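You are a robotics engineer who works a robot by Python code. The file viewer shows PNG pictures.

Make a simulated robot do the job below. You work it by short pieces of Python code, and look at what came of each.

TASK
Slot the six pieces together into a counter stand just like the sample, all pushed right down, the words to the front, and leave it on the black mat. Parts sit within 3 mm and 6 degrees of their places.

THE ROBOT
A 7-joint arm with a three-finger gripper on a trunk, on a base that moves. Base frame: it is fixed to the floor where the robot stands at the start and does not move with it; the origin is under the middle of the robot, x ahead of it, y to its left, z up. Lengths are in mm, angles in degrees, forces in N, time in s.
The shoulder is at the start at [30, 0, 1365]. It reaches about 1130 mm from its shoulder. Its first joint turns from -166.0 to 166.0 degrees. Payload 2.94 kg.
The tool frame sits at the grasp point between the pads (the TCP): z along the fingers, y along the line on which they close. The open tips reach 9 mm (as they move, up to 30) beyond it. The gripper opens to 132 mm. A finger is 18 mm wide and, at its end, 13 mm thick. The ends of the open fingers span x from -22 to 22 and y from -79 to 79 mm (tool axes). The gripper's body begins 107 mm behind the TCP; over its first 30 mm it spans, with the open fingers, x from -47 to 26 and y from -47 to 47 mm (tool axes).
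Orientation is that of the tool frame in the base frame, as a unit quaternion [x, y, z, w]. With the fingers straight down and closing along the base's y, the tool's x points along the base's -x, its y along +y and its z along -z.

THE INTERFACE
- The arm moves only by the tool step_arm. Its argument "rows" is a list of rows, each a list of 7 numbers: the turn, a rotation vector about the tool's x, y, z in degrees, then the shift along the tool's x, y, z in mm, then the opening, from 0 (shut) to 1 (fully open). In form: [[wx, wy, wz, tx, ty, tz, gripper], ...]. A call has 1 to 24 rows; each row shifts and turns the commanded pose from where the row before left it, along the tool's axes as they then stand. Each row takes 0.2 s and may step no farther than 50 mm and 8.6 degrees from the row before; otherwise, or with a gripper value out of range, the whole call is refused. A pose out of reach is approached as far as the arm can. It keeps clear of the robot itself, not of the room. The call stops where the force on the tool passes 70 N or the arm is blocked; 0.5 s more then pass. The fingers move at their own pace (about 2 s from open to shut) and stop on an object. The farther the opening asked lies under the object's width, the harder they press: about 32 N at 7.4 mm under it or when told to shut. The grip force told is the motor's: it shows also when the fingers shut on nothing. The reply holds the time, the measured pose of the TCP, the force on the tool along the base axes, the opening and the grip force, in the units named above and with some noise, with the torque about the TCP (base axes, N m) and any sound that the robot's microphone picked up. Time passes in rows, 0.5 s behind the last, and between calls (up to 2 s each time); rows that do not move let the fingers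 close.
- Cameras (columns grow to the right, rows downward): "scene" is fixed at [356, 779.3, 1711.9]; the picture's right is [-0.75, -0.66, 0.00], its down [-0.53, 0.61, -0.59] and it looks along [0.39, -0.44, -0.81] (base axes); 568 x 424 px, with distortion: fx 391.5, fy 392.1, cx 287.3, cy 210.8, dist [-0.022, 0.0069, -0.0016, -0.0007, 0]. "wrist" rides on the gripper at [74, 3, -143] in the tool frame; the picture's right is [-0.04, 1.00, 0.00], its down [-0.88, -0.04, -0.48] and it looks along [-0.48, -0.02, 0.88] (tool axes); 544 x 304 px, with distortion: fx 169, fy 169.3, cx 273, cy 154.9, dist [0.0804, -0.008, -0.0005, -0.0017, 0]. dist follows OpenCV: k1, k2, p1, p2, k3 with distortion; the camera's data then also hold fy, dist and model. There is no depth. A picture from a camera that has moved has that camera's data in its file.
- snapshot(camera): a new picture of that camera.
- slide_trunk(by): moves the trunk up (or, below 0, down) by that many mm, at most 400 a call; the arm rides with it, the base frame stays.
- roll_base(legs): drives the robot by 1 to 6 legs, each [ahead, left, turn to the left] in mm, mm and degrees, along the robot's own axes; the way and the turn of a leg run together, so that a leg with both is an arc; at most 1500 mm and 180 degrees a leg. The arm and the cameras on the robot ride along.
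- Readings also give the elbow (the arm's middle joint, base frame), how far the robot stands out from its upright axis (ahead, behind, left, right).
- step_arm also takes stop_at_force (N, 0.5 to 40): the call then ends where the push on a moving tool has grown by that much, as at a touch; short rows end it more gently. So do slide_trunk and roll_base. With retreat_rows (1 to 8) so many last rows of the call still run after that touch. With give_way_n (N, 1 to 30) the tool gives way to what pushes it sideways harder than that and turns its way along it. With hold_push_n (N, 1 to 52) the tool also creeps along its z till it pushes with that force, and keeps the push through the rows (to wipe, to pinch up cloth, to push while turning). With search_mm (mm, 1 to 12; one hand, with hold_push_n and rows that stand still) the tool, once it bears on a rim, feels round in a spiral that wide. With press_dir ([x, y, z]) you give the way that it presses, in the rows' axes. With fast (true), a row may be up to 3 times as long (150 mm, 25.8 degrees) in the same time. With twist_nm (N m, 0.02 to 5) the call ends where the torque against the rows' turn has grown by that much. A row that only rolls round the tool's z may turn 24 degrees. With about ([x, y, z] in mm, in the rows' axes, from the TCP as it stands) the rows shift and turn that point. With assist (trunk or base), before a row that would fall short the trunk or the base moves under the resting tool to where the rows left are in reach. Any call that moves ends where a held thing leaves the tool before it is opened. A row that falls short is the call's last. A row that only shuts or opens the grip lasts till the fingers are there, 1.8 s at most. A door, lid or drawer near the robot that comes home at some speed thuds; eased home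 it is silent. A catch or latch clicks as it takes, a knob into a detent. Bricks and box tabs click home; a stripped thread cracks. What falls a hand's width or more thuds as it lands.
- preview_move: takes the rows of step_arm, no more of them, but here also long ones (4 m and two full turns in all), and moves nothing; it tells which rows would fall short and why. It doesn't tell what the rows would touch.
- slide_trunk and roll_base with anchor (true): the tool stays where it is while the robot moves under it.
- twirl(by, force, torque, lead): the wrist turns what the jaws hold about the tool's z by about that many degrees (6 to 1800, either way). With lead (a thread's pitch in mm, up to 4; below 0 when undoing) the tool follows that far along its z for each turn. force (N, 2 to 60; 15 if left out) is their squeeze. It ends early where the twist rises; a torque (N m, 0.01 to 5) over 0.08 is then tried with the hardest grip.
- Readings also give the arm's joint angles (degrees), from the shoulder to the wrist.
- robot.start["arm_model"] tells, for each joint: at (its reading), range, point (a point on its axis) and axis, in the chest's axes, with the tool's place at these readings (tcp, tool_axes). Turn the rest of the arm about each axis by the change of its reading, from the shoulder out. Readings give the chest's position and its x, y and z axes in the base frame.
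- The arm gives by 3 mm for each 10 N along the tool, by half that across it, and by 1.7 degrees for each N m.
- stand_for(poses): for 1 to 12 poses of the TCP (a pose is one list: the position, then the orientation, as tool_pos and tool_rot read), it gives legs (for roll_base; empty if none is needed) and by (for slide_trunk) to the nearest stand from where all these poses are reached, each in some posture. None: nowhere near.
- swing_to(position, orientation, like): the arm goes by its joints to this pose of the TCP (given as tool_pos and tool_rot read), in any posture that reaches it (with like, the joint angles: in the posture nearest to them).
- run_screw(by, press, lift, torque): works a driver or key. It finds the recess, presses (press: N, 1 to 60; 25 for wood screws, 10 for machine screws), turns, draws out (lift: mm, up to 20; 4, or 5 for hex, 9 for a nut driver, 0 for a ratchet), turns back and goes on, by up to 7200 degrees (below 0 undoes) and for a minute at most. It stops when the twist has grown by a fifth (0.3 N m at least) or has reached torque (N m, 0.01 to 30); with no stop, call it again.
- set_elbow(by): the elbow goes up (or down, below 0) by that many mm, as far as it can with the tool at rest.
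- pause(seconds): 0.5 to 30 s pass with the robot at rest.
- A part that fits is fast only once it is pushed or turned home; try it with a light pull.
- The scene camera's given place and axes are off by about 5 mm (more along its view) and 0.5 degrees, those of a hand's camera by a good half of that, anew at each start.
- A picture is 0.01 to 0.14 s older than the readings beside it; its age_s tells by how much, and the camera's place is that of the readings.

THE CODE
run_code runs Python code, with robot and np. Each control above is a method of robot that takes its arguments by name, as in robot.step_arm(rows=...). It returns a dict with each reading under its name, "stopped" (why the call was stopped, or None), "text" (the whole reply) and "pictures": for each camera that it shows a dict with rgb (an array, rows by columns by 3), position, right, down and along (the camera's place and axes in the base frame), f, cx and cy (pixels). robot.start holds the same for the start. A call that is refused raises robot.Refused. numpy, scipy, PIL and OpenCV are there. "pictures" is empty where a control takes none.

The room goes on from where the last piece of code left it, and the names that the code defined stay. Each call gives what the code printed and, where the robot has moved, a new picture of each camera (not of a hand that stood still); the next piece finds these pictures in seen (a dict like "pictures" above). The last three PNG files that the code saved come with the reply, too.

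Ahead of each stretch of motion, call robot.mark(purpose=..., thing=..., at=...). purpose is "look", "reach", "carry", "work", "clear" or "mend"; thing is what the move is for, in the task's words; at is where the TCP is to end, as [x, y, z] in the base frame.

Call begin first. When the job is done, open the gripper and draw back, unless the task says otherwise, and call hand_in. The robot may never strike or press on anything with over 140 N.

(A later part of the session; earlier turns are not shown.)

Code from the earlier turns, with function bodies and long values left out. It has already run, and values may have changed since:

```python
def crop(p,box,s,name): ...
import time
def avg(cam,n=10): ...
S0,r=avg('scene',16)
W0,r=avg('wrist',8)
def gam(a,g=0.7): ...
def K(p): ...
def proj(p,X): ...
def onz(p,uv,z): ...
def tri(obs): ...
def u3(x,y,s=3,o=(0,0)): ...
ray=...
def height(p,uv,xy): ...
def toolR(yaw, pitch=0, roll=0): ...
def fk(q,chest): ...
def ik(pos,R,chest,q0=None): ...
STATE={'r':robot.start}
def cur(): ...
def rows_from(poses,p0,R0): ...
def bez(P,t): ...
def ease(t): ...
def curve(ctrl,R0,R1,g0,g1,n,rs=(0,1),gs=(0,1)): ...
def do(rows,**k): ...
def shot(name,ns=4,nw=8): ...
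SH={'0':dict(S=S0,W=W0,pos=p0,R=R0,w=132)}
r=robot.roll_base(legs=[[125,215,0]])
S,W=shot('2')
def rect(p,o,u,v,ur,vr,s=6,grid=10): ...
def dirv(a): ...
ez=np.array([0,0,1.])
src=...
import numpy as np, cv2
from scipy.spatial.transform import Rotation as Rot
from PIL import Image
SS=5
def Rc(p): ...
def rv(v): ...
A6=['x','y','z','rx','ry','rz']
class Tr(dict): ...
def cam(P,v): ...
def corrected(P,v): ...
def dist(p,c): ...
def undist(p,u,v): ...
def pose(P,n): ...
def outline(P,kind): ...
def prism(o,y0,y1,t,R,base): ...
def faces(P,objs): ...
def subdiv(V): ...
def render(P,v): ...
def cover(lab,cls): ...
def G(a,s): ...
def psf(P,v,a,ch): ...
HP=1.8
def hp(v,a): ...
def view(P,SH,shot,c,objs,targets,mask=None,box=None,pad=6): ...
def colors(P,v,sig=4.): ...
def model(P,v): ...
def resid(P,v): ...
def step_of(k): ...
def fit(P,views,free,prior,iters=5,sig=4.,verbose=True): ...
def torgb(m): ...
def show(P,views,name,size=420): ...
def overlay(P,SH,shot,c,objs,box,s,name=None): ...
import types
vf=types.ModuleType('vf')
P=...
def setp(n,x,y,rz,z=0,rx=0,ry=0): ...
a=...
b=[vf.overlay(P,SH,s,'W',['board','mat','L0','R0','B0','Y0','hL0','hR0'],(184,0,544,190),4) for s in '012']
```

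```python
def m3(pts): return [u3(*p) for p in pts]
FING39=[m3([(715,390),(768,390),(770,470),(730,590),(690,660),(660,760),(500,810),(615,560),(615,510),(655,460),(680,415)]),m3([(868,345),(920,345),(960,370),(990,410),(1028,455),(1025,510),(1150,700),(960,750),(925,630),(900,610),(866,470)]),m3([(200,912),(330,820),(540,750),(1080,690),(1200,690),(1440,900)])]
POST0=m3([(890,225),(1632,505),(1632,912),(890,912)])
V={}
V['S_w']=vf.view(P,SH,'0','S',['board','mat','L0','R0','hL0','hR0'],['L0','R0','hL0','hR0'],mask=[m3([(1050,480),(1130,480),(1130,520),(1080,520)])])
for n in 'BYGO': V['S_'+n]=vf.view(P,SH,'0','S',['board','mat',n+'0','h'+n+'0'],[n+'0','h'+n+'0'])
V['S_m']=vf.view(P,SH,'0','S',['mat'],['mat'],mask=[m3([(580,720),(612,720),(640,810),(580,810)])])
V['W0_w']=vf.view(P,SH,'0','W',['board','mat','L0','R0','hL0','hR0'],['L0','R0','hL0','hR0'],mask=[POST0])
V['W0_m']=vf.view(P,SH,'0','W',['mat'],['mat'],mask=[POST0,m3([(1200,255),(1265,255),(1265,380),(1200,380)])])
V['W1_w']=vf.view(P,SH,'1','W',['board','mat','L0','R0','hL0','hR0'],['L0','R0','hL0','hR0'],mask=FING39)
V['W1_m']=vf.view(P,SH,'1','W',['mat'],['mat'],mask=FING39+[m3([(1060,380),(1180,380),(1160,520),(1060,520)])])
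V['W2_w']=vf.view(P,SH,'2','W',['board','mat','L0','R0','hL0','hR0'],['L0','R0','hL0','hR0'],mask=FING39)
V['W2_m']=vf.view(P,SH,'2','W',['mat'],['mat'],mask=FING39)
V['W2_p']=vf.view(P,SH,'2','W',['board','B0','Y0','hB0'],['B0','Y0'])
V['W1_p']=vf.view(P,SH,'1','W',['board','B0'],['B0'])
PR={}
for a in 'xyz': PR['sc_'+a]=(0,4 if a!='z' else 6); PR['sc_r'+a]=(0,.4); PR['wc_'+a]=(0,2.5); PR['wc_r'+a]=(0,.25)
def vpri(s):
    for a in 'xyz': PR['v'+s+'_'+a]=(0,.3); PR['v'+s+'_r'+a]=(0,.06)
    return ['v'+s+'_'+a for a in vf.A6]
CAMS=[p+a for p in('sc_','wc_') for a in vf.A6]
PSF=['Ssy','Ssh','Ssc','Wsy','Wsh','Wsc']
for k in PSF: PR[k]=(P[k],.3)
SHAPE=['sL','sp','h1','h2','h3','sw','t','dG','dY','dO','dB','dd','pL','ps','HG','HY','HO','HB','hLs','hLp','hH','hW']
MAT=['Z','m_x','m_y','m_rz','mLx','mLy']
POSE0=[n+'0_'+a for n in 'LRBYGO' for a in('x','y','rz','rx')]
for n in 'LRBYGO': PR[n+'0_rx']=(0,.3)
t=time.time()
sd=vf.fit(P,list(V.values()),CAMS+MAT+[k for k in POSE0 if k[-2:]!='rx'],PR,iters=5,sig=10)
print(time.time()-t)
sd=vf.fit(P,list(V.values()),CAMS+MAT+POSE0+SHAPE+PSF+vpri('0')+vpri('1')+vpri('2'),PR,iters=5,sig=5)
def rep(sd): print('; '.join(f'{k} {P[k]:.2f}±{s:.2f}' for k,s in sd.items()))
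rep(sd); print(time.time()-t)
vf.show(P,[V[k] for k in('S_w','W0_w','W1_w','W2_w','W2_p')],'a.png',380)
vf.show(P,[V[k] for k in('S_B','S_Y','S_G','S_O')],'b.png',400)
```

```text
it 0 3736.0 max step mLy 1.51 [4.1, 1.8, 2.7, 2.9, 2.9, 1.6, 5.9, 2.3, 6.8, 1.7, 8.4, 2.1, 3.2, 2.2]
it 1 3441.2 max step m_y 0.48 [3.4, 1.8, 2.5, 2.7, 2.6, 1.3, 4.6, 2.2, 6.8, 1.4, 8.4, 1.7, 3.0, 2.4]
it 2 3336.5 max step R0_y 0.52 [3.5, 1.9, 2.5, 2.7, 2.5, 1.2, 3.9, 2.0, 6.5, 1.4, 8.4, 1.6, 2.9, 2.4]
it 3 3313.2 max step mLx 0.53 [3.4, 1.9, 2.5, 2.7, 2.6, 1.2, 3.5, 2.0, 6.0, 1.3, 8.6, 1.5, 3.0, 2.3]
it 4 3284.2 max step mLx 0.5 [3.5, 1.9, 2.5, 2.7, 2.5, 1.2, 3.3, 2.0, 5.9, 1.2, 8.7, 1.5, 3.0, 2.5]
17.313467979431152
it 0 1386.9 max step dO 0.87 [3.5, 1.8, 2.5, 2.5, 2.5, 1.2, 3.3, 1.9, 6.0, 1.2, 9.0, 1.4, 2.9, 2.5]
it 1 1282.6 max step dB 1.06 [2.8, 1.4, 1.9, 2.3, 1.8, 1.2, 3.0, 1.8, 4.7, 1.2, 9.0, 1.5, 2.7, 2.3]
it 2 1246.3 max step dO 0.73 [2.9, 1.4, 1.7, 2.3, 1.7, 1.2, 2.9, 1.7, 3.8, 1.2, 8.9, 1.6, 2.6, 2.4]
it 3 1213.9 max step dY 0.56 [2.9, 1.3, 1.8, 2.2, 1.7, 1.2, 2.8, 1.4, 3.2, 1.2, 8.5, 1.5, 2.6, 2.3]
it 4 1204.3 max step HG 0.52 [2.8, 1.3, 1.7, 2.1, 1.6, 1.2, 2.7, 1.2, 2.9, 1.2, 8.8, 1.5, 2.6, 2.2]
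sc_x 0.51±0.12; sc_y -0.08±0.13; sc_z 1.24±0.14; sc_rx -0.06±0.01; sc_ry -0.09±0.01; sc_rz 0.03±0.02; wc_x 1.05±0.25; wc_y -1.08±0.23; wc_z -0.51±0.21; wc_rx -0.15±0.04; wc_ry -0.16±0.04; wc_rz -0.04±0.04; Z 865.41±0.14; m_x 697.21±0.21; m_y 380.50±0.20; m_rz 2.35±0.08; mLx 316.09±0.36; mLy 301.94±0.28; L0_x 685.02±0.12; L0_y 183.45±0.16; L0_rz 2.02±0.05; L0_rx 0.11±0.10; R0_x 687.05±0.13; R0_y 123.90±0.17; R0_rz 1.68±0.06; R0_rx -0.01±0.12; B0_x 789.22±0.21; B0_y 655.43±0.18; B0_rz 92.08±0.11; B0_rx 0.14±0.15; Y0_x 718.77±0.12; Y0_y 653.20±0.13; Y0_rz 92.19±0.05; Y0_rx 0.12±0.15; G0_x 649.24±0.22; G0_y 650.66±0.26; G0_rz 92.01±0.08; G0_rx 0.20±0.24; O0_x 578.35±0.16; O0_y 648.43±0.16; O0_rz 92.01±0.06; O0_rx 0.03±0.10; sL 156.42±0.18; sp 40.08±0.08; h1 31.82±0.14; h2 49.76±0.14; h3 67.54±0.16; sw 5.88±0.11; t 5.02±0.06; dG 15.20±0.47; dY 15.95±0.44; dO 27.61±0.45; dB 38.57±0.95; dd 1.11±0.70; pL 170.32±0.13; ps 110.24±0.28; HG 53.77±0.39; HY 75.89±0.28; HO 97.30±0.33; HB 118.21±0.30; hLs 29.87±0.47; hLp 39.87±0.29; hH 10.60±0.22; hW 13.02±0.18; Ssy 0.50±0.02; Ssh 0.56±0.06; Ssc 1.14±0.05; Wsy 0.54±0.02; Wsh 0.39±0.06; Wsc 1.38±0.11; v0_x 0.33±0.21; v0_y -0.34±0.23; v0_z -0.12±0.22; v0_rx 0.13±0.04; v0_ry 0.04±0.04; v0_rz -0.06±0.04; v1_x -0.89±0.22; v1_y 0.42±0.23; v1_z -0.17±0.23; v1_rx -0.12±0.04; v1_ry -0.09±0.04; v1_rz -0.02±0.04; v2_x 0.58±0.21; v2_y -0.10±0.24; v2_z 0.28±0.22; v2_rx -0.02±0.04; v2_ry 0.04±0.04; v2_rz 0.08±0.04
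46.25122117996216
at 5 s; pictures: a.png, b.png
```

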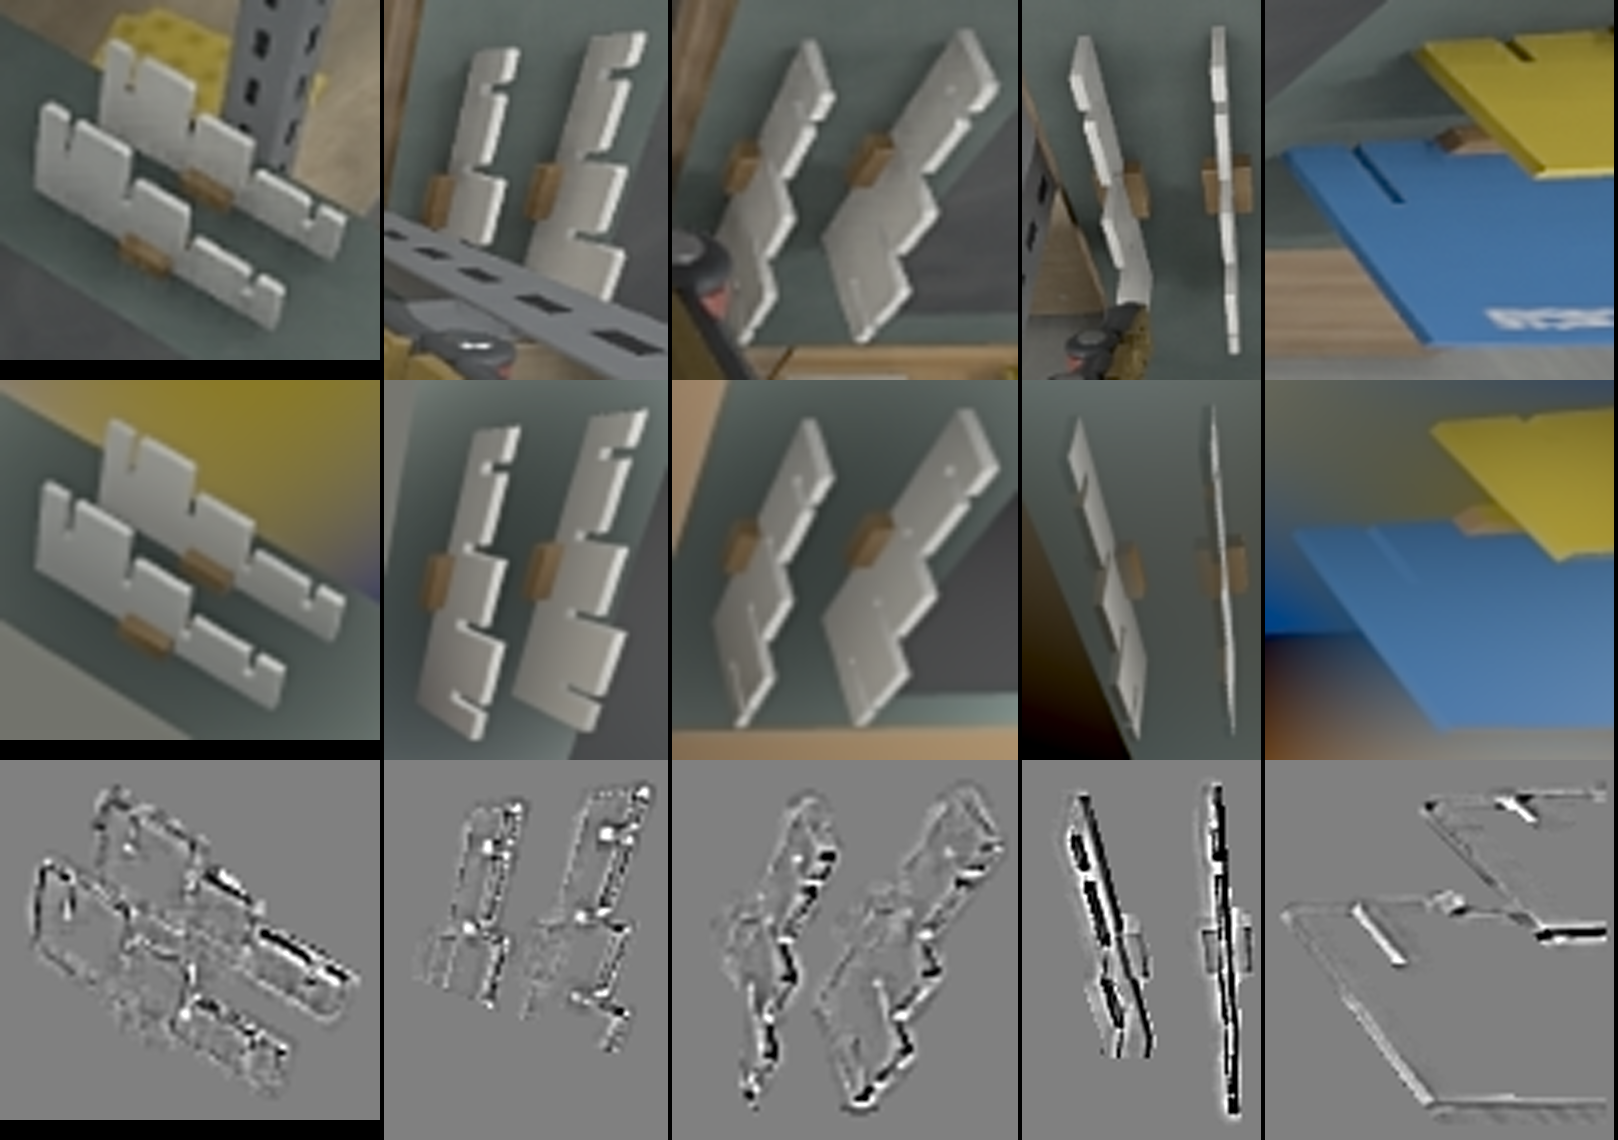

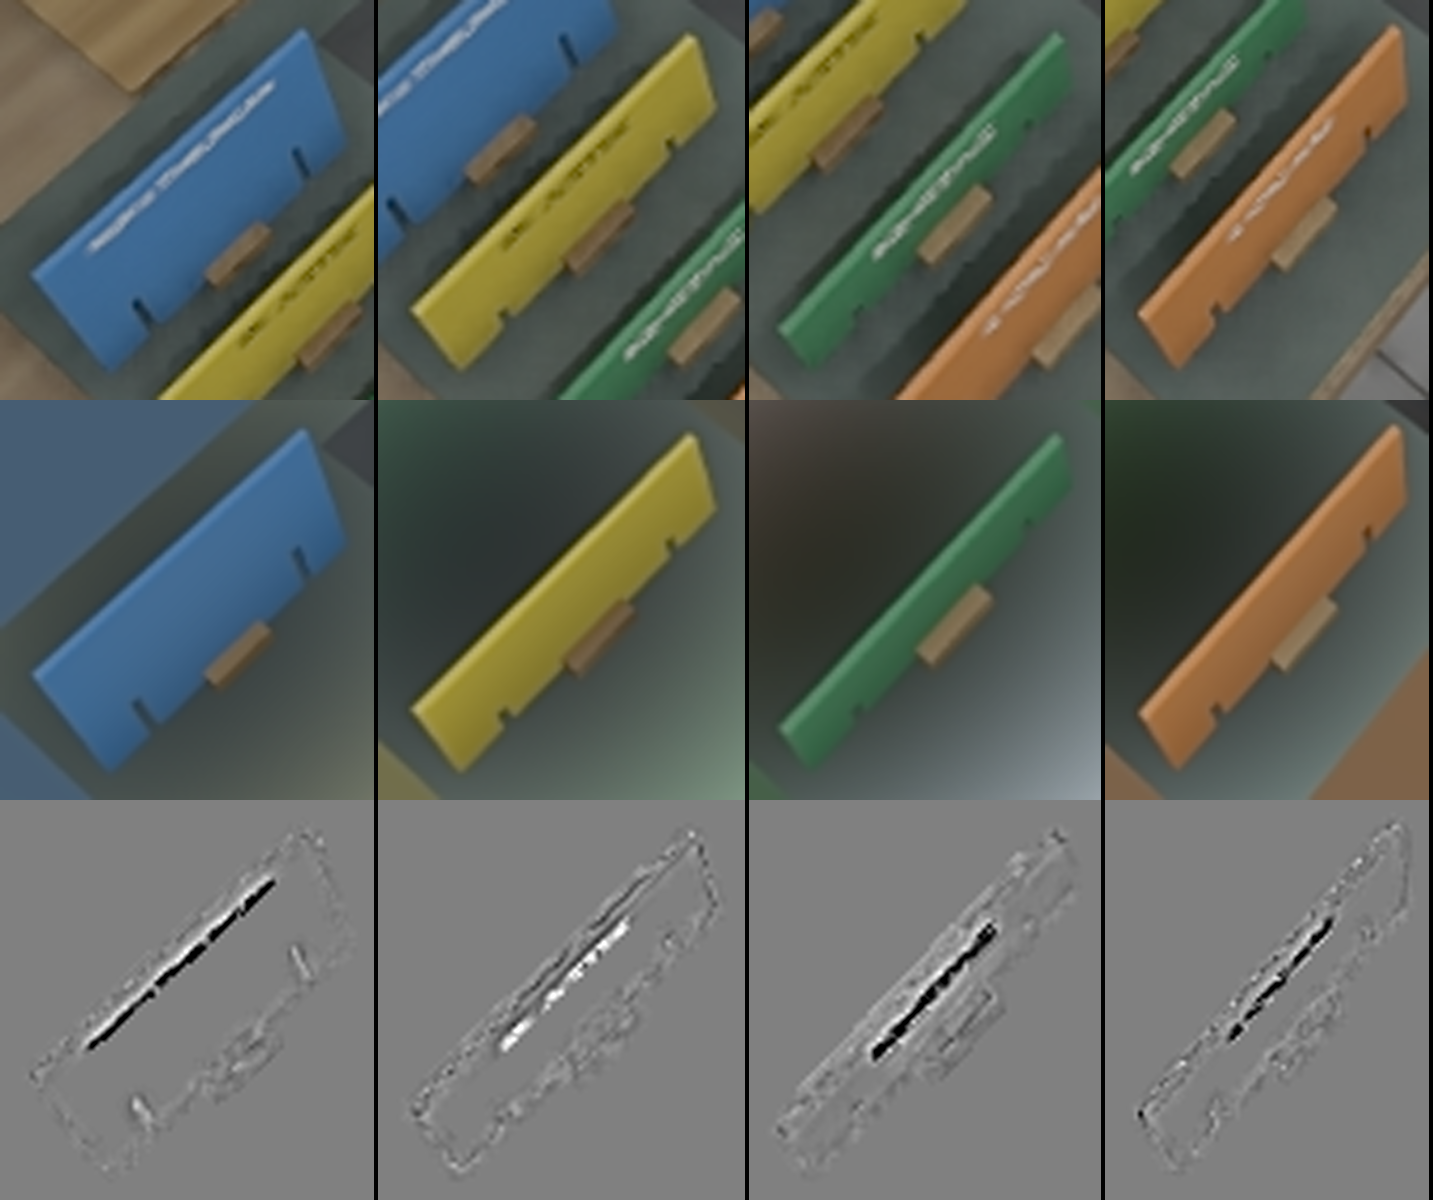

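```python
v=V['W2_w']
for dx in np.arange(-6,6.1,1):
    P['v2_x']=dx; vf.colors(P,v,20); print(dx,round(float(v['rms']),1),end=' | ')
print()
best=[]
for dx in np.arange(-6,6.1,1):
    P['v2_x']=dx; vf.colors(P,v,20); best.append((v['rms'],dx))
P['v2_x']=min(best)[1]
for a in 'xyz': PR['v2_'+a]=(0,4); PR['v2_r'+a]=(0,.4)
sd=vf.fit(P,[V['W2_w'],V['W2_m'],V['W2_p']],['v2_'+a for a in vf.A6],PR,iters=8,sig=15); rep(sd)
sd=vf.fit(P,list(V.values()),CAMS+MAT+POSE0+SHAPE+PSF+vpri('0')+vpri('1')+['v2_'+a for a in vf.A6],PR,iters=8,sig=8); rep(sd)
vf.show(P,[V[k] for k in('S_w','W0_w','W1_w','W2_w','W2_p')],'a.png',380)
```

```text
-6.0 8.6 | -5.0 5.8 | -4.0 3.5 | -3.0 5.0 | -2.0 7.6 | -1.0 9.1 | 0.0 9.1 | 1.0 9.0 | 2.0 9.3 | 3.0 9.8 | 4.0 9.5 | 5.0 9.0 | 6.0 7.4 | 
it 0 1160.5 max step v2_y 0.64 [3.5, 1.2, 3.2]
it 1 1147.2 max step v2_y 0.62 [3.2, 1.2, 3.1]
it 2 1069.2 max step v2_z 0.39 [3.0, 1.2, 3.2]
it 3 1018.8 max step v2_y 0.31 [3.1, 1.3, 3.1]
it 4 1030.2 max step v2_z 0.11 [3.1, 1.3, 3.2]
it 5 1023.7 max step v2_z 0.09 [3.1, 1.4, 3.1]
it 6 1008.4 max step v2_x 0.13 [3.1, 1.5, 2.9]
it 7 1022.9 max step v2_y 0.12 [3.1, 1.5, 3.0]
v2_x -4.77±0.07; v2_y 2.11±0.13; v2_z -1.07±0.07; v2_rx 0.03±0.02; v2_ry 0.32±0.01; v2_rz -0.08±0.01
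it 0 1885.6 max step mLx 0.96 [2.8, 1.4, 1.7, 2.2, 1.7, 1.3, 2.7, 1.1, 2.8, 1.2, 3.1, 1.5, 2.7, 2.2]
it 1 1812.7 max step dB 0.4 [2.8, 1.4, 1.7, 2.2, 1.8, 1.3, 2.6, 0.9, 2.7, 1.2, 2.9, 1.4, 2.6, 2.1]
it 2 1799.9 max step dO 0.33 [2.8, 1.4, 1.7, 2.1, 1.8, 1.2, 2.5, 1.0, 2.6, 1.2, 2.9, 1.4, 2.7, 2.2]
it 3 1784.6 max step dB 0.32 [2.8, 1.4, 1.7, 2.1, 1.8, 1.2, 2.6, 0.9, 2.6, 1.2, 2.8, 1.4, 2.6, 2.2]
it 4 1770.6 max step HG 0.36 [2.8, 1.4, 1.7, 2.1, 1.7, 1.1, 2.6, 0.9, 2.6, 1.2, 2.7, 1.4, 2.7, 2.2]
it 5 1775.2 max step dd 0.3 [2.8, 1.4, 1.7, 2.0, 1.8, 1.1, 2.6, 1.0, 2.6, 1.1, 2.8, 1.4, 2.8, 2.3]
it 6 1758.6 max step dd 0.3 [2.8, 1.4, 1.7, 2.1, 1.7, 1.1, 2.5, 1.0, 2.6, 1.1, 2.7, 1.4, 2.7, 2.3]
it 7 1764.9 max step dB 0.37 [2.8, 1.4, 1.7, 2.1, 1.7, 1.0, 2.5, 1.0, 2.5, 1.1, 2.8, 1.5, 2.8, 2.4]
sc_x 0.63±0.10; sc_y 0.09±0.10; sc_z 2.97±0.11; sc_rx -0.09±0.01; sc_ry -0.13±0.01; sc_rz 0.05±0.01; wc_x -0.39±0.25; wc_y -0.69±0.25; wc_z -2.08±0.24; wc_rx -0.18±0.04; wc_ry -0.12±0.04; wc_rz -0.07±0.05; Z 865.07±0.10; m_x 698.54±0.15; m_y 381.00±0.15; m_rz 2.23±0.06; mLx 318.91±0.23; mLy 301.88±0.21; L0_x 685.29±0.08; L0_y 184.10±0.12; L0_rz 1.87±0.03; L0_rx -0.27±0.06; R0_x 687.35±0.08; R0_y 124.63±0.12; R0_rz 1.90±0.03; R0_rx 0.01±0.07; B0_x 789.23±0.18; B0_y 655.64±0.14; B0_rz 92.05±0.08; B0_rx 0.24±0.13; Y0_x 718.85±0.10; Y0_y 653.70±0.11; Y0_rz 92.15±0.04; Y0_rx -0.30±0.11; G0_x 648.88±0.17; G0_y 650.97±0.21; G0_rz 91.99±0.08; G0_rx 0.10±0.20; O0_x 578.70±0.14; O0_y 648.70±0.13; O0_rz 92.02±0.04; O0_rx -0.00±0.09; sL 155.36±0.12; sp 40.11±0.05; h1 31.49±0.09; h2 49.47±0.10; h3 67.31±0.10; sw 6.33±0.06; t 5.08±0.03; dG 14.74±0.28; dY 15.64±0.26; dO 27.07±0.32; dB 38.70±0.64; dd 1.54±0.53; pL 170.01±0.10; ps 110.18±0.26; HG 55.72±0.39; HY 77.05±0.23; HO 97.27±0.26; HB 117.66±0.23; hLs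 29.10±0.29; hLp 39.80±0.24; hH 11.10±0.17; hW 13.02±0.13; Ssy 0.50±0.01; Ssh 0.70±0.05; Ssc 1.14±0.04; Wsy 0.53±0.01; Wsh 0.51±0.04; Wsc 1.23±0.10; v0_x 0.63±0.23; v0_y -0.41±0.23; v0_z 0.00±0.23; v0_rx 0.12±0.04; v0_ry 0.04±0.04; v0_rz 0.01±0.04; v1_x -0.62±0.23; v1_y 0.39±0.23; v1_z -0.04±0.23; v1_rx -0.13±0.04; v1_ry -0.06±0.04; v1_rz -0.02±0.04; v2_x -2.98±0.25; v2_y 1.84±0.29; v2_z 0.66±0.26; v2_rx 0.09±0.05; v2_ry 0.36±0.05; v2_rz 0.00±0.05
at 5 s; pictures: a.png
```

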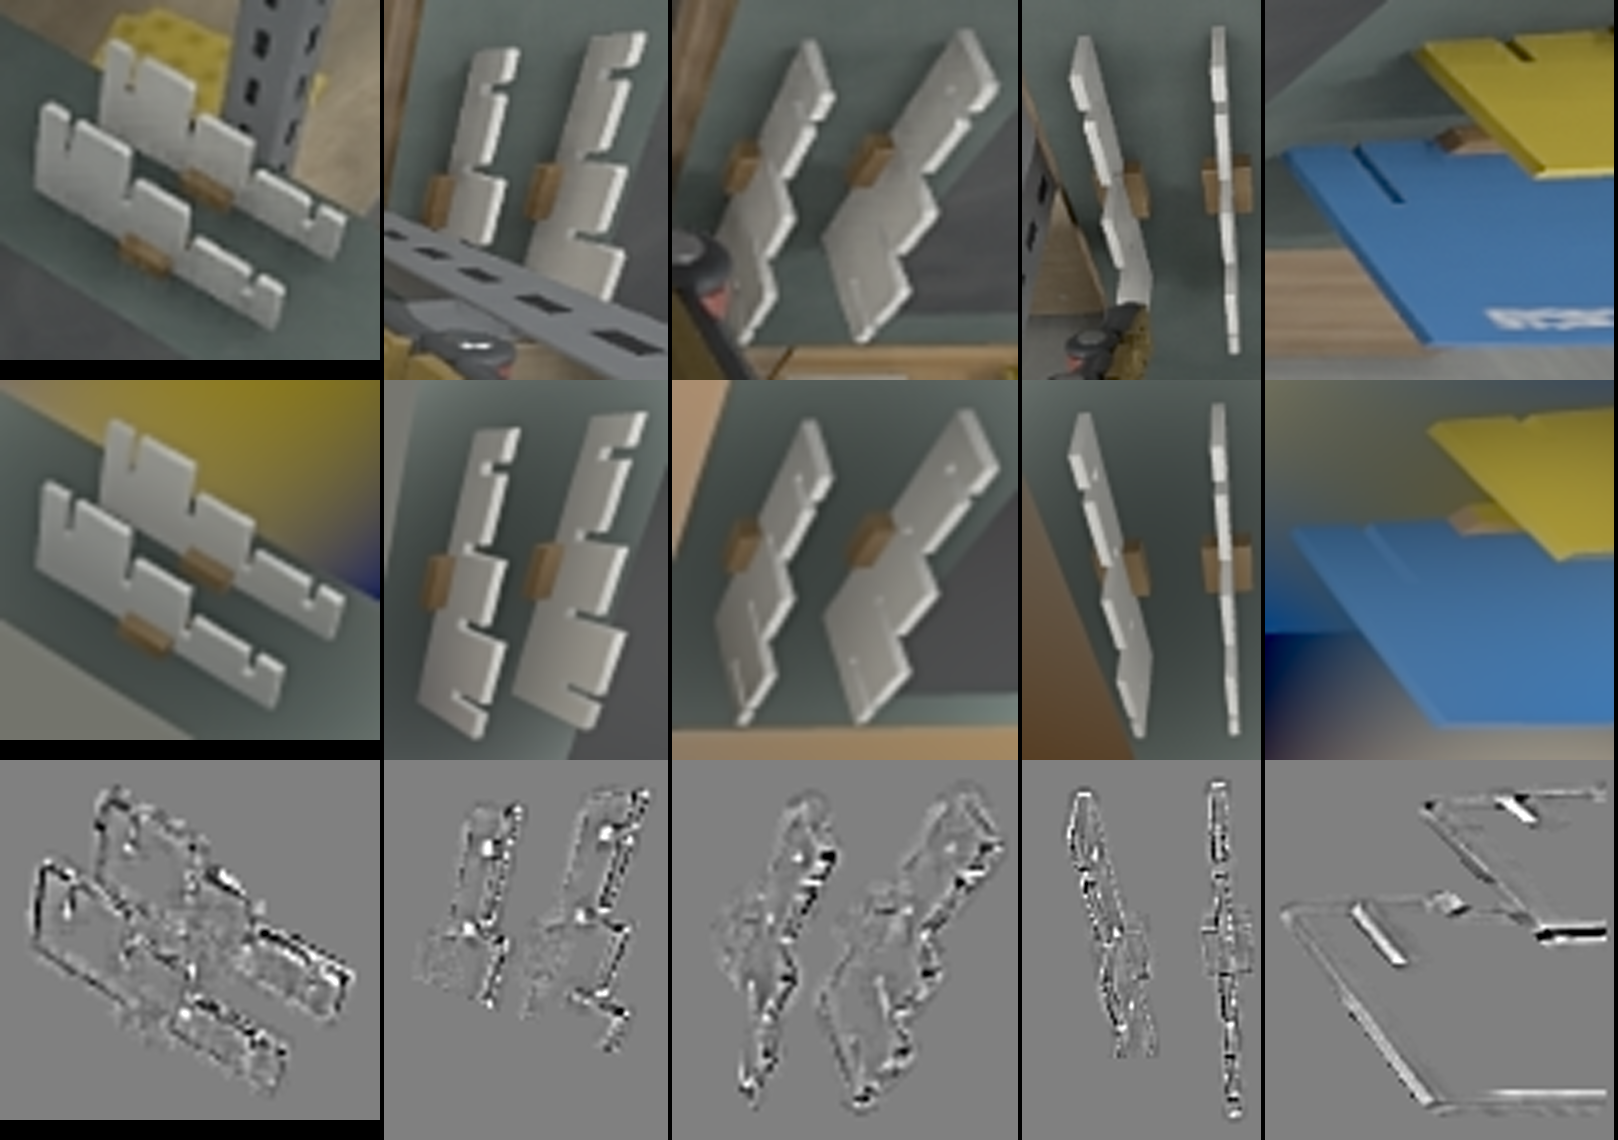

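```python
def camtool(s):
    d=SH[s]; W=d['W']; return d['R'].inv().apply(W['position']-d['pos']), d['R'].inv().as_matrix()@Rc(W).T
for s in '012': print(camtool(s)[0],Rot.from_matrix(camtool(s)[1]).as_rotvec(degrees=True))
CT_p=np.mean([camtool(s)[0] for s in '012'],0); CT_R=Rot.from_matrix([camtool(s)[1] for s in '012']).mean().as_matrix()
WT=dict(SH['2']['W']); WT.pop('_R',None); WT.update(position=CT_p,right=CT_R[:,0],down=CT_R[:,1],along=CT_R[:,2])
def onplane(p,uv,n,d):
    r=ray(p,uv); n=np.array(n,float); return p['position']+r*(d-p['position']@n)/(r@n)
for n,uv,x in [('R tip',(878,354),22),('R tip out',(912,353),22),('L tip',(757,397),9),('R kn1',(930,376),22),('R kn2',(952,412),22),('R kn3',(982,460),22),('R kn3 out',(1020,465),22),('L kn3',(655,528),9),('L kn3 out',(622,540),9)]:
    print(n,onplane(WT,u3(*uv),[1,0,0],x))
Sc=vf.corrected(P,V['S_w']); W2c=vf.corrected(P,V['W2_w']); W0c=vf.corrected(P,V['W0_w'])
def az_int(p,a,q,b):
    d=ray(p,u3(*a))[:2]; e=ray(q,u3(*b))[:2]; t=np.linalg.solve(np.c_[d,-e],(q['position']-p['position'])[:2]); return p['position'][:2]+d*t[0]
print('post front-left corner',az_int(W0c,(1630,520),W2c,(530,680)),az_int(Sc,(1165,170),W2c,(530,680)))
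print('post front-right',az_int(Sc,(1196,170),W2c,(428,692)),'post back-left',az_int(Sc,(1127,170),W2c,(650,420)))
# hand outline in the scene picture, in tool frame (plane y=0)
d=SH['2']; ST=dict(Sc); Ri=d['R'].inv()
ST.update(position=Ri.apply(Sc['position']-d['pos']+[0,3,0]),right=Ri.apply(Sc['right']),down=Ri.apply(Sc['down']),along=Ri.apply(Sc['along']),f32=d['S']['f32'])
Image.fromarray(rect(ST,[0,0,0],[0,0,-1],[-1,0,0],(-50,350),(-130,150),3)).save('a.png')
crop(gam(d['S']['f32']),(350,80,500,200),8,'b.png')
```

```text
[  72.58    1.84 -141.66] [-21.92 -22.89  90.42]
[  72.68    3.76 -142.37] [-22.01 -22.83  90.57]
[  72.37    3.38 -140.65] [-21.76 -22.81  90.47]
R tip [22.   20.9  31.46]
R tip out [22.   32.45 30.68]
L tip [  9.   -22.19  29.49]
R kn1 [22.   33.93  5.97]
R kn2 [ 22.    34.09 -22.25]
R kn3 [ 22.    34.32 -48.19]
R kn3 out [ 22.    41.04 -50.94]
L kn3 [  9.   -35.89 -49.42]
L kn3 out [  9.   -41.65 -53.31]
post front-left corner [684.47  70.23] [694.04  64.69]
post front-right [684.23  34.39] post back-left [718.86  74.2 ]
at 5 s; pictures: a.png, b.png
```

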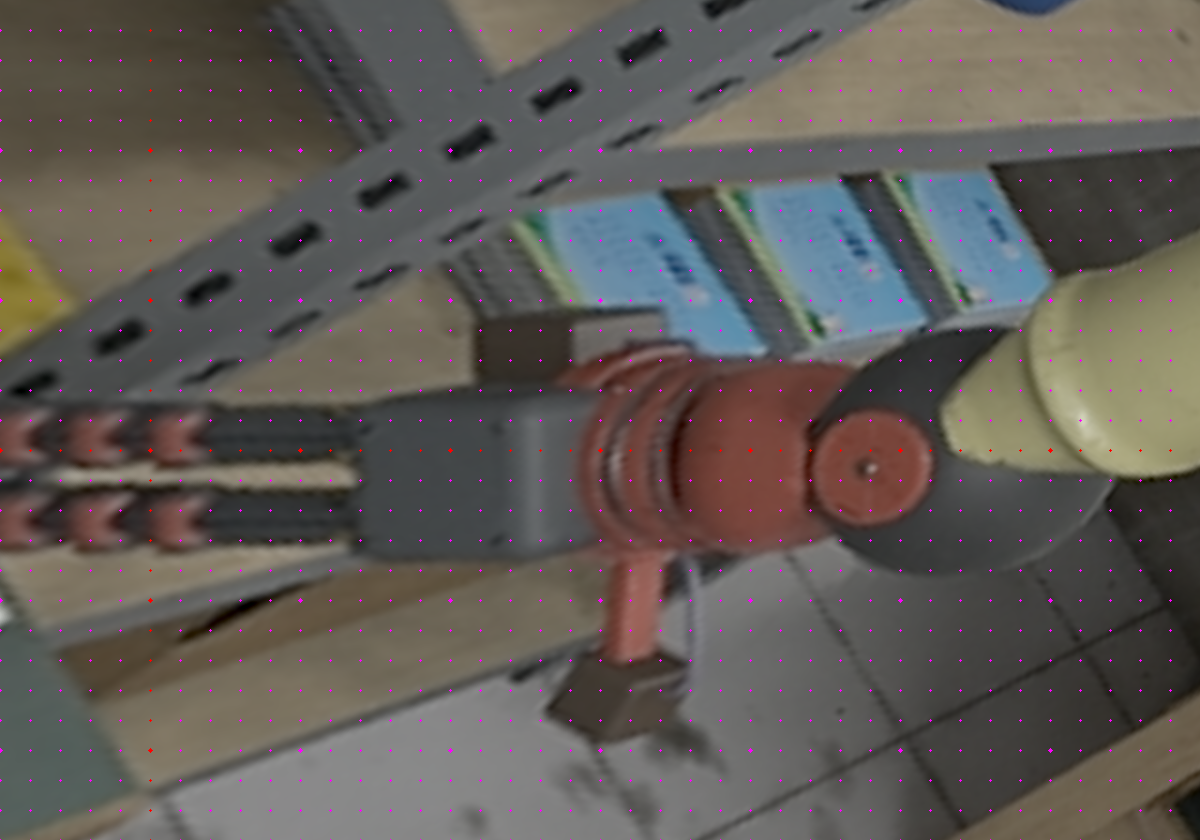

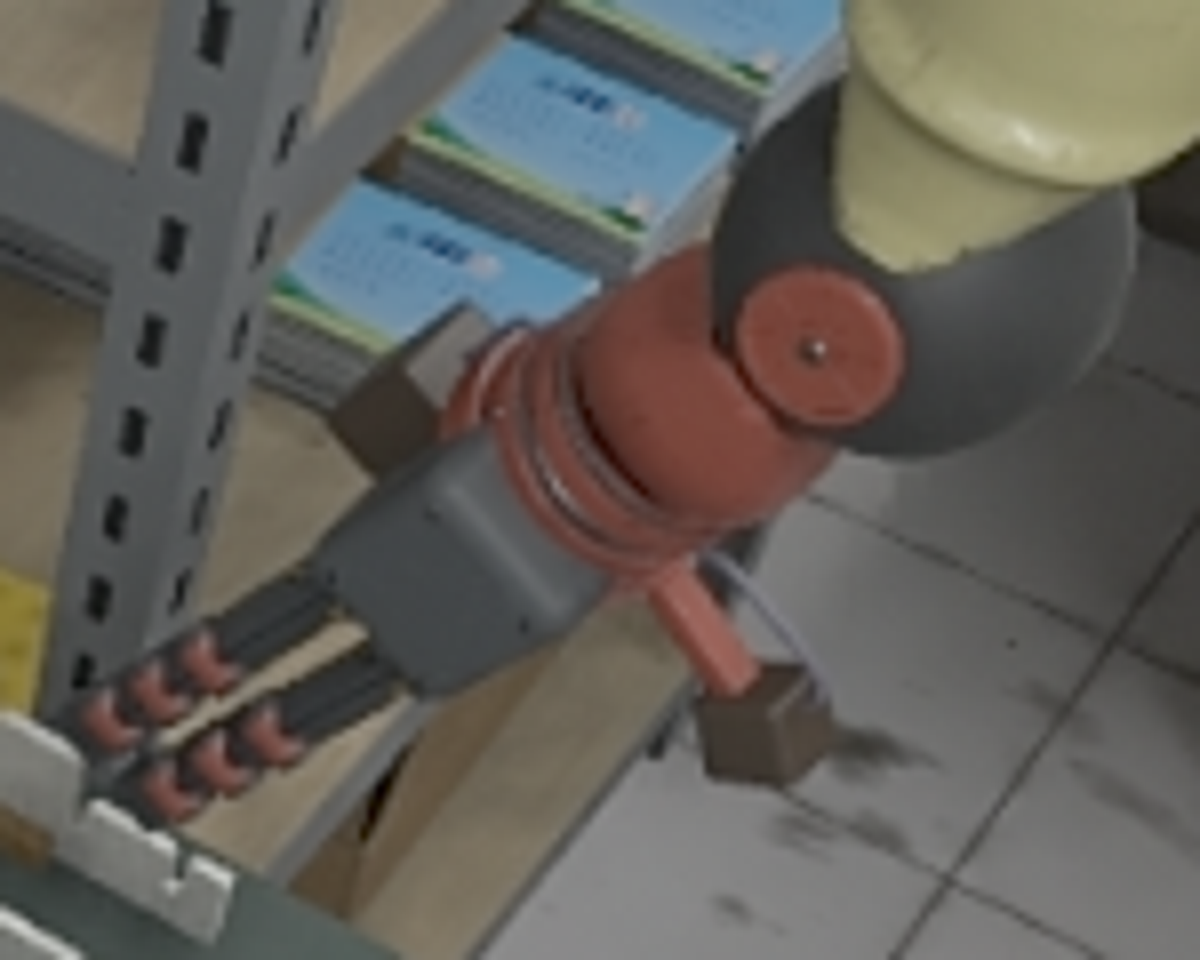

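```python
CT_p=np.array([73.3,3.0,-142.3])
def toolpose(s,corr=True):
    W=SH[s]['W']; R=Rc(W).T; c=np.array(W['position'],float)
    if corr:
        d=[P['v'+s+'_'+a] for a in vf.A6]; c=c+R@np.array(d[:3]); R=R@vf.rv(d[3:])
    Rt=R@CT_R.T; return c-Rt@CT_p,Rot.from_matrix(Rt)
def err(R,Rt): return (R*Rt.inv()).as_rotvec(degrees=True)
for s in '012':
    a,Ra=toolpose(s,False); b,Rb=toolpose(s); print(s,SH[s]['pos'],a,b,err(SH[s]['R'],Ra),err(Rb,Ra))
p0,R0=toolpose('2')
# keep gravity from the readings, heading from the fit
Ra=toolpose('2',False)[1]; R0=Rot.from_euler('z',err(R0,Ra)[2],degrees=True)*Ra
RS=toolR(1.9,30)
g=np.array([P['L0_x'],P['L0_y'],P['Z']+56])
path=curve([p0,g+[-25,-1,55],g],R0,RS,0.3,0.25,8,rs=(0,.7))
rows=rows_from(path,p0,R0); print(robot.preview_move(rows=rows)['text'])
robot.mark(purpose='reach',thing='white side piece',at=[float(x) for x in g.round()])
r=do(rows)
S,W=shot('3'); a,Ra=toolpose('3',False); print(a,err(Ra,RS))
crop(gam(S['f32']),(290,90,450,230),7,'a.png')
crop(gam(W['f32']),(150,30,400,280),4,'b.png')
```

```text
0 [ 675.5 -119.9 1173.3] [ 676.35 -121.06 1172.72] [ 675.73 -120.27 1172.37] [ 0.03  0.05 -0.05] [0.05 0.12 0.01]
1 [ 485.1  -35.7 1040. ] [ 485.71  -34.77 1040.46] [ 486.03  -35.56 1041.14] [-0.12  0.06  0.01] [-0.05 -0.13 -0.04]
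2 [ 611.1  185.1 1040.9] [ 612.56  185.26 1039.67] [ 613.85  183.25 1040.72] [ 0.07 -0.11  0.03] [0.2  0.09 0.31]
every row is in reach
stopped None | pos [682.0, 184.8, 921.8] | F [0.0, -0.4, 0.1] T [-0.03, 0.01, 0.01] | w 33.5 0.1 | q [5.8, 27.5, 51.3, 98.8, -7.7, -28.0, 0.7]
["joints allow a turn about the tool's z of: [170.0, -170.0]"]
[681.73 184.31 920.11] [-0.04 -0.04 -0.38]
at 7 s; pictures: scene, wrist, a.png, b.png
```

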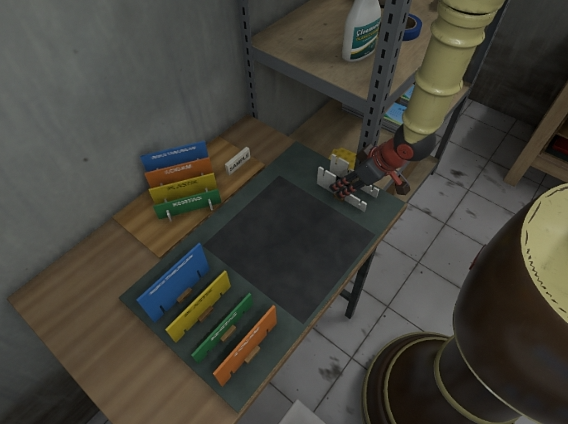

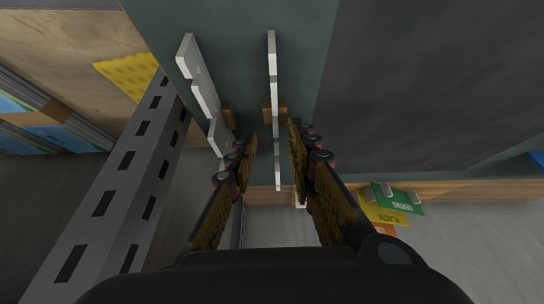

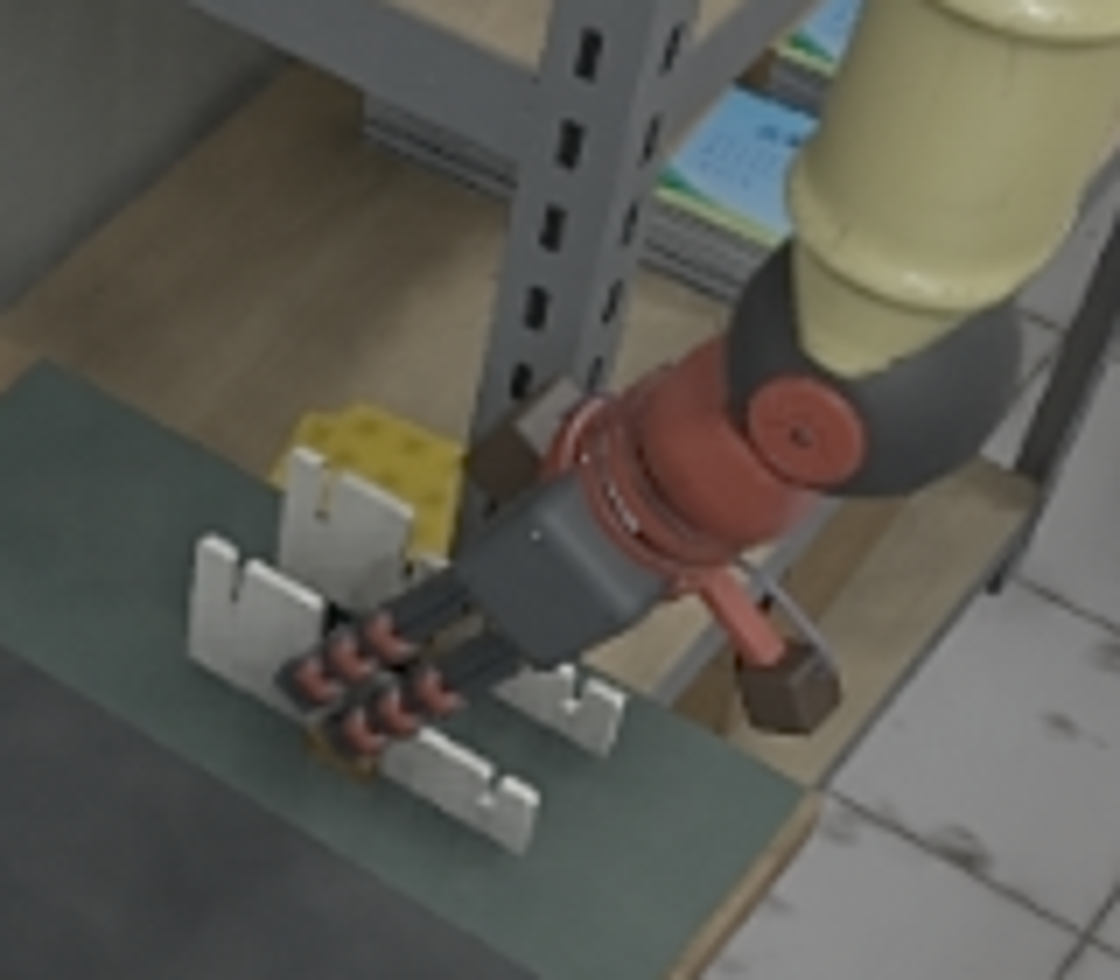

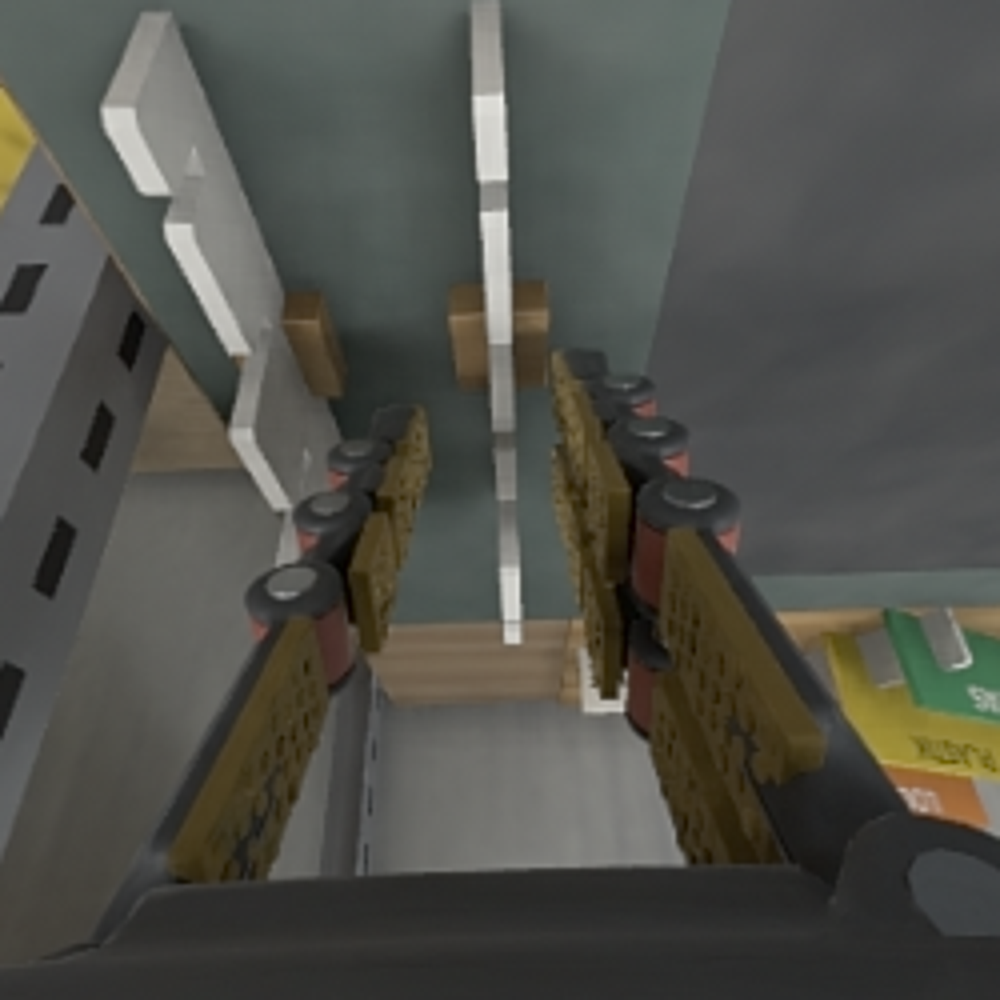

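```python
def m4(pts): return [u3(*p,4,(150,30)) for p in pts]
BODY=FING39[2]
FING33=[m4([(365,400),(435,398),(438,480),(400,640),(360,690),(290,890),(60,960),(240,630),(240,580),(285,510),(322,445)]),m4([(545,345),(612,342),(662,380),(695,430),(748,490),(745,560),(900,810),(690,880),(625,740),(595,700),(545,500)]),BODY]
def ginit(vs,s,rng=4):
    for a in 'xyx':
        best=[]
        for d in np.arange(-rng,rng+.1,1):
            P['v'+s+'_'+a]=d; c=0
            for v in vs: vf.colors(P,v,20); c+=(vf.resid(P,v)**2).mean()
            best.append((c,d))
        P['v'+s+'_'+a]=min(best)[1]
def vloose(s,t=1.5,r=.2):
    for a in 'xyz': PR['v'+s+'_'+a]=(0,t); PR['v'+s+'_r'+a]=(0,r)
    return ['v'+s+'_'+a for a in vf.A6]
V['W3_w']=vf.view(P,SH,'3','W',['board','mat','L0','R0','hL0','hR0'],['L0','R0','hL0','hR0'],mask=FING33,pad=9)
V['W3_m']=vf.view(P,SH,'3','W',['mat'],['mat'],mask=FING33)
ginit([V['W3_w']],'3')
sd=vf.fit(P,[V['W3_w'],V['W3_m']],vloose('3'),PR,iters=6,sig=12,verbose=False); rep(sd)
sd=vf.fit(P,list(V.values()),CAMS+MAT+POSE0+SHAPE+PSF+sum([vloose(s) for s in '0123'],[]),PR,iters=8,sig=8,verbose=False); rep(sd)
vf.show(P,[V[k] for k in('W3_w','W2_w')],'a.png',480)
def intool(s,n):
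    p,R=toolpose(s); t,M=vf.pose(P,n); return R.inv().apply(t-p),R.inv().as_matrix()@M
print(intool('3','L0')[0],np.degrees(intool('3','L0')[1][1]))
def WTc():
    q=dict(WT); q['position']=CT_p; return vf.corrected(P,dict(pic=q,cam='W',shot='none'))
for n,uv,x in [('R tip',(553,352),22),('L tip',(425,408),9),('R kn1',(625,383),22.5),('L kn1',(357,450),9.5),('R kn2',(647,428),22.5),('L kn2',(329,505),9.5),('R kn3',(689,493),22.5),('L kn3',(291,581),9.5),('R kn3 out',(739,505),22),('L kn3 out',(247,600),9)]:
    print(n,onplane(WTc(),m4([uv])[0],[1,0,0],x))
```

```text
v3_x 3.20±0.08; v3_y 2.92±0.10; v3_z -1.48±0.08; v3_rx 0.02±0.03; v3_ry 0.22±0.02; v3_rz -0.08±0.02
sc_x 0.54±0.09; sc_y -0.43±0.10; sc_z 3.93±0.11; sc_rx -0.14±0.01; sc_ry -0.11±0.01; sc_rz 0.00±0.01; wc_x -0.58±0.73; wc_y 0.39±0.72; wc_z -2.12±0.72; wc_rx -0.10±0.09; wc_ry 0.03±0.09; wc_rz -0.04±0.09; Z 864.80±0.09; m_x 698.24±0.13; m_y 381.13±0.15; m_rz 2.26±0.06; mLx 318.73±0.21; mLy 301.54±0.21; L0_x 685.25±0.07; L0_y 184.30±0.12; L0_rz 1.91±0.03; L0_rx -0.28±0.06; R0_x 687.37±0.07; R0_y 124.73±0.12; R0_rz 1.87±0.03; R0_rx -0.02±0.07; B0_x 788.80±0.17; B0_y 655.55±0.15; B0_rz 91.93±0.08; B0_rx 0.25±0.13; Y0_x 718.49±0.11; Y0_y 653.57±0.11; Y0_rz 92.13±0.05; Y0_rx -0.78±0.10; G0_x 648.65±0.19; G0_y 650.77±0.20; G0_rz 92.05±0.08; G0_rx 0.02±0.20; O0_x 578.45±0.14; O0_y 648.37±0.14; O0_rz 92.04±0.05; O0_rx 0.08±0.09; sL 155.59±0.10; sp 40.17±0.04; h1 31.53±0.08; h2 49.52±0.09; h3 67.26±0.09; sw 6.35±0.06; t 5.10±0.03; dG 14.82±0.21; dY 16.04±0.22; dO 26.96±0.31; dB 38.71±0.69; dd 1.30±0.65; pL 169.71±0.11; ps 110.27±0.25; HG 56.02±0.33; HY 78.57±0.18; HO 96.93±0.27; HB 117.53±0.22; hLs 29.10±0.26; hLp 39.92±0.24; hH 11.02±0.15; hW 12.96±0.12; Ssy 0.52±0.01; Ssh 0.79±0.05; Ssc 1.14±0.04; Wsy 0.53±0.01; Wsh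 0.53±0.04; Wsc 1.26±0.09; v0_x 0.75±0.73; v0_y -1.13±0.73; v0_z -0.03±0.73; v0_rx 0.09±0.09; v0_ry -0.10±0.09; v0_rz -0.03±0.10; v1_x -1.76±0.73; v1_y -0.21±0.73; v1_z -0.25±0.73; v1_rx -0.10±0.10; v1_ry -0.07±0.09; v1_rz -0.02±0.10; v2_x -2.52±0.72; v2_y -0.38±0.73; v2_z 0.26±0.72; v2_rx -0.16±0.10; v2_ry 0.21±0.09; v2_rz -0.08±0.09; v3_x 3.32±0.72; v3_y 1.86±0.73; v3_z -0.74±0.73; v3_rx 0.11±0.10; v3_ry -0.02±0.10; v3_rz 0.10±0.10
[25.72 -3.36 51.09] [ 0.47 57.29  0.32]
R tip [22.   16.17 33.43]
L tip [  9.   -18.97  30.29]
R kn1 [22.5  30.33  4.63]
L kn1 [  9.5  -32.58   2.61]
R kn2 [ 22.5   30.03 -22.11]
L kn2 [  9.5  -33.46 -24.28]
R kn3 [ 22.5   31.26 -49.16]
L kn3 [  9.5  -34.14 -50.53]
R kn3 out [ 22.    37.94 -52.72]
L kn3 out [  9.   -40.18 -54.64]
at 7 s; pictures: a.png
```

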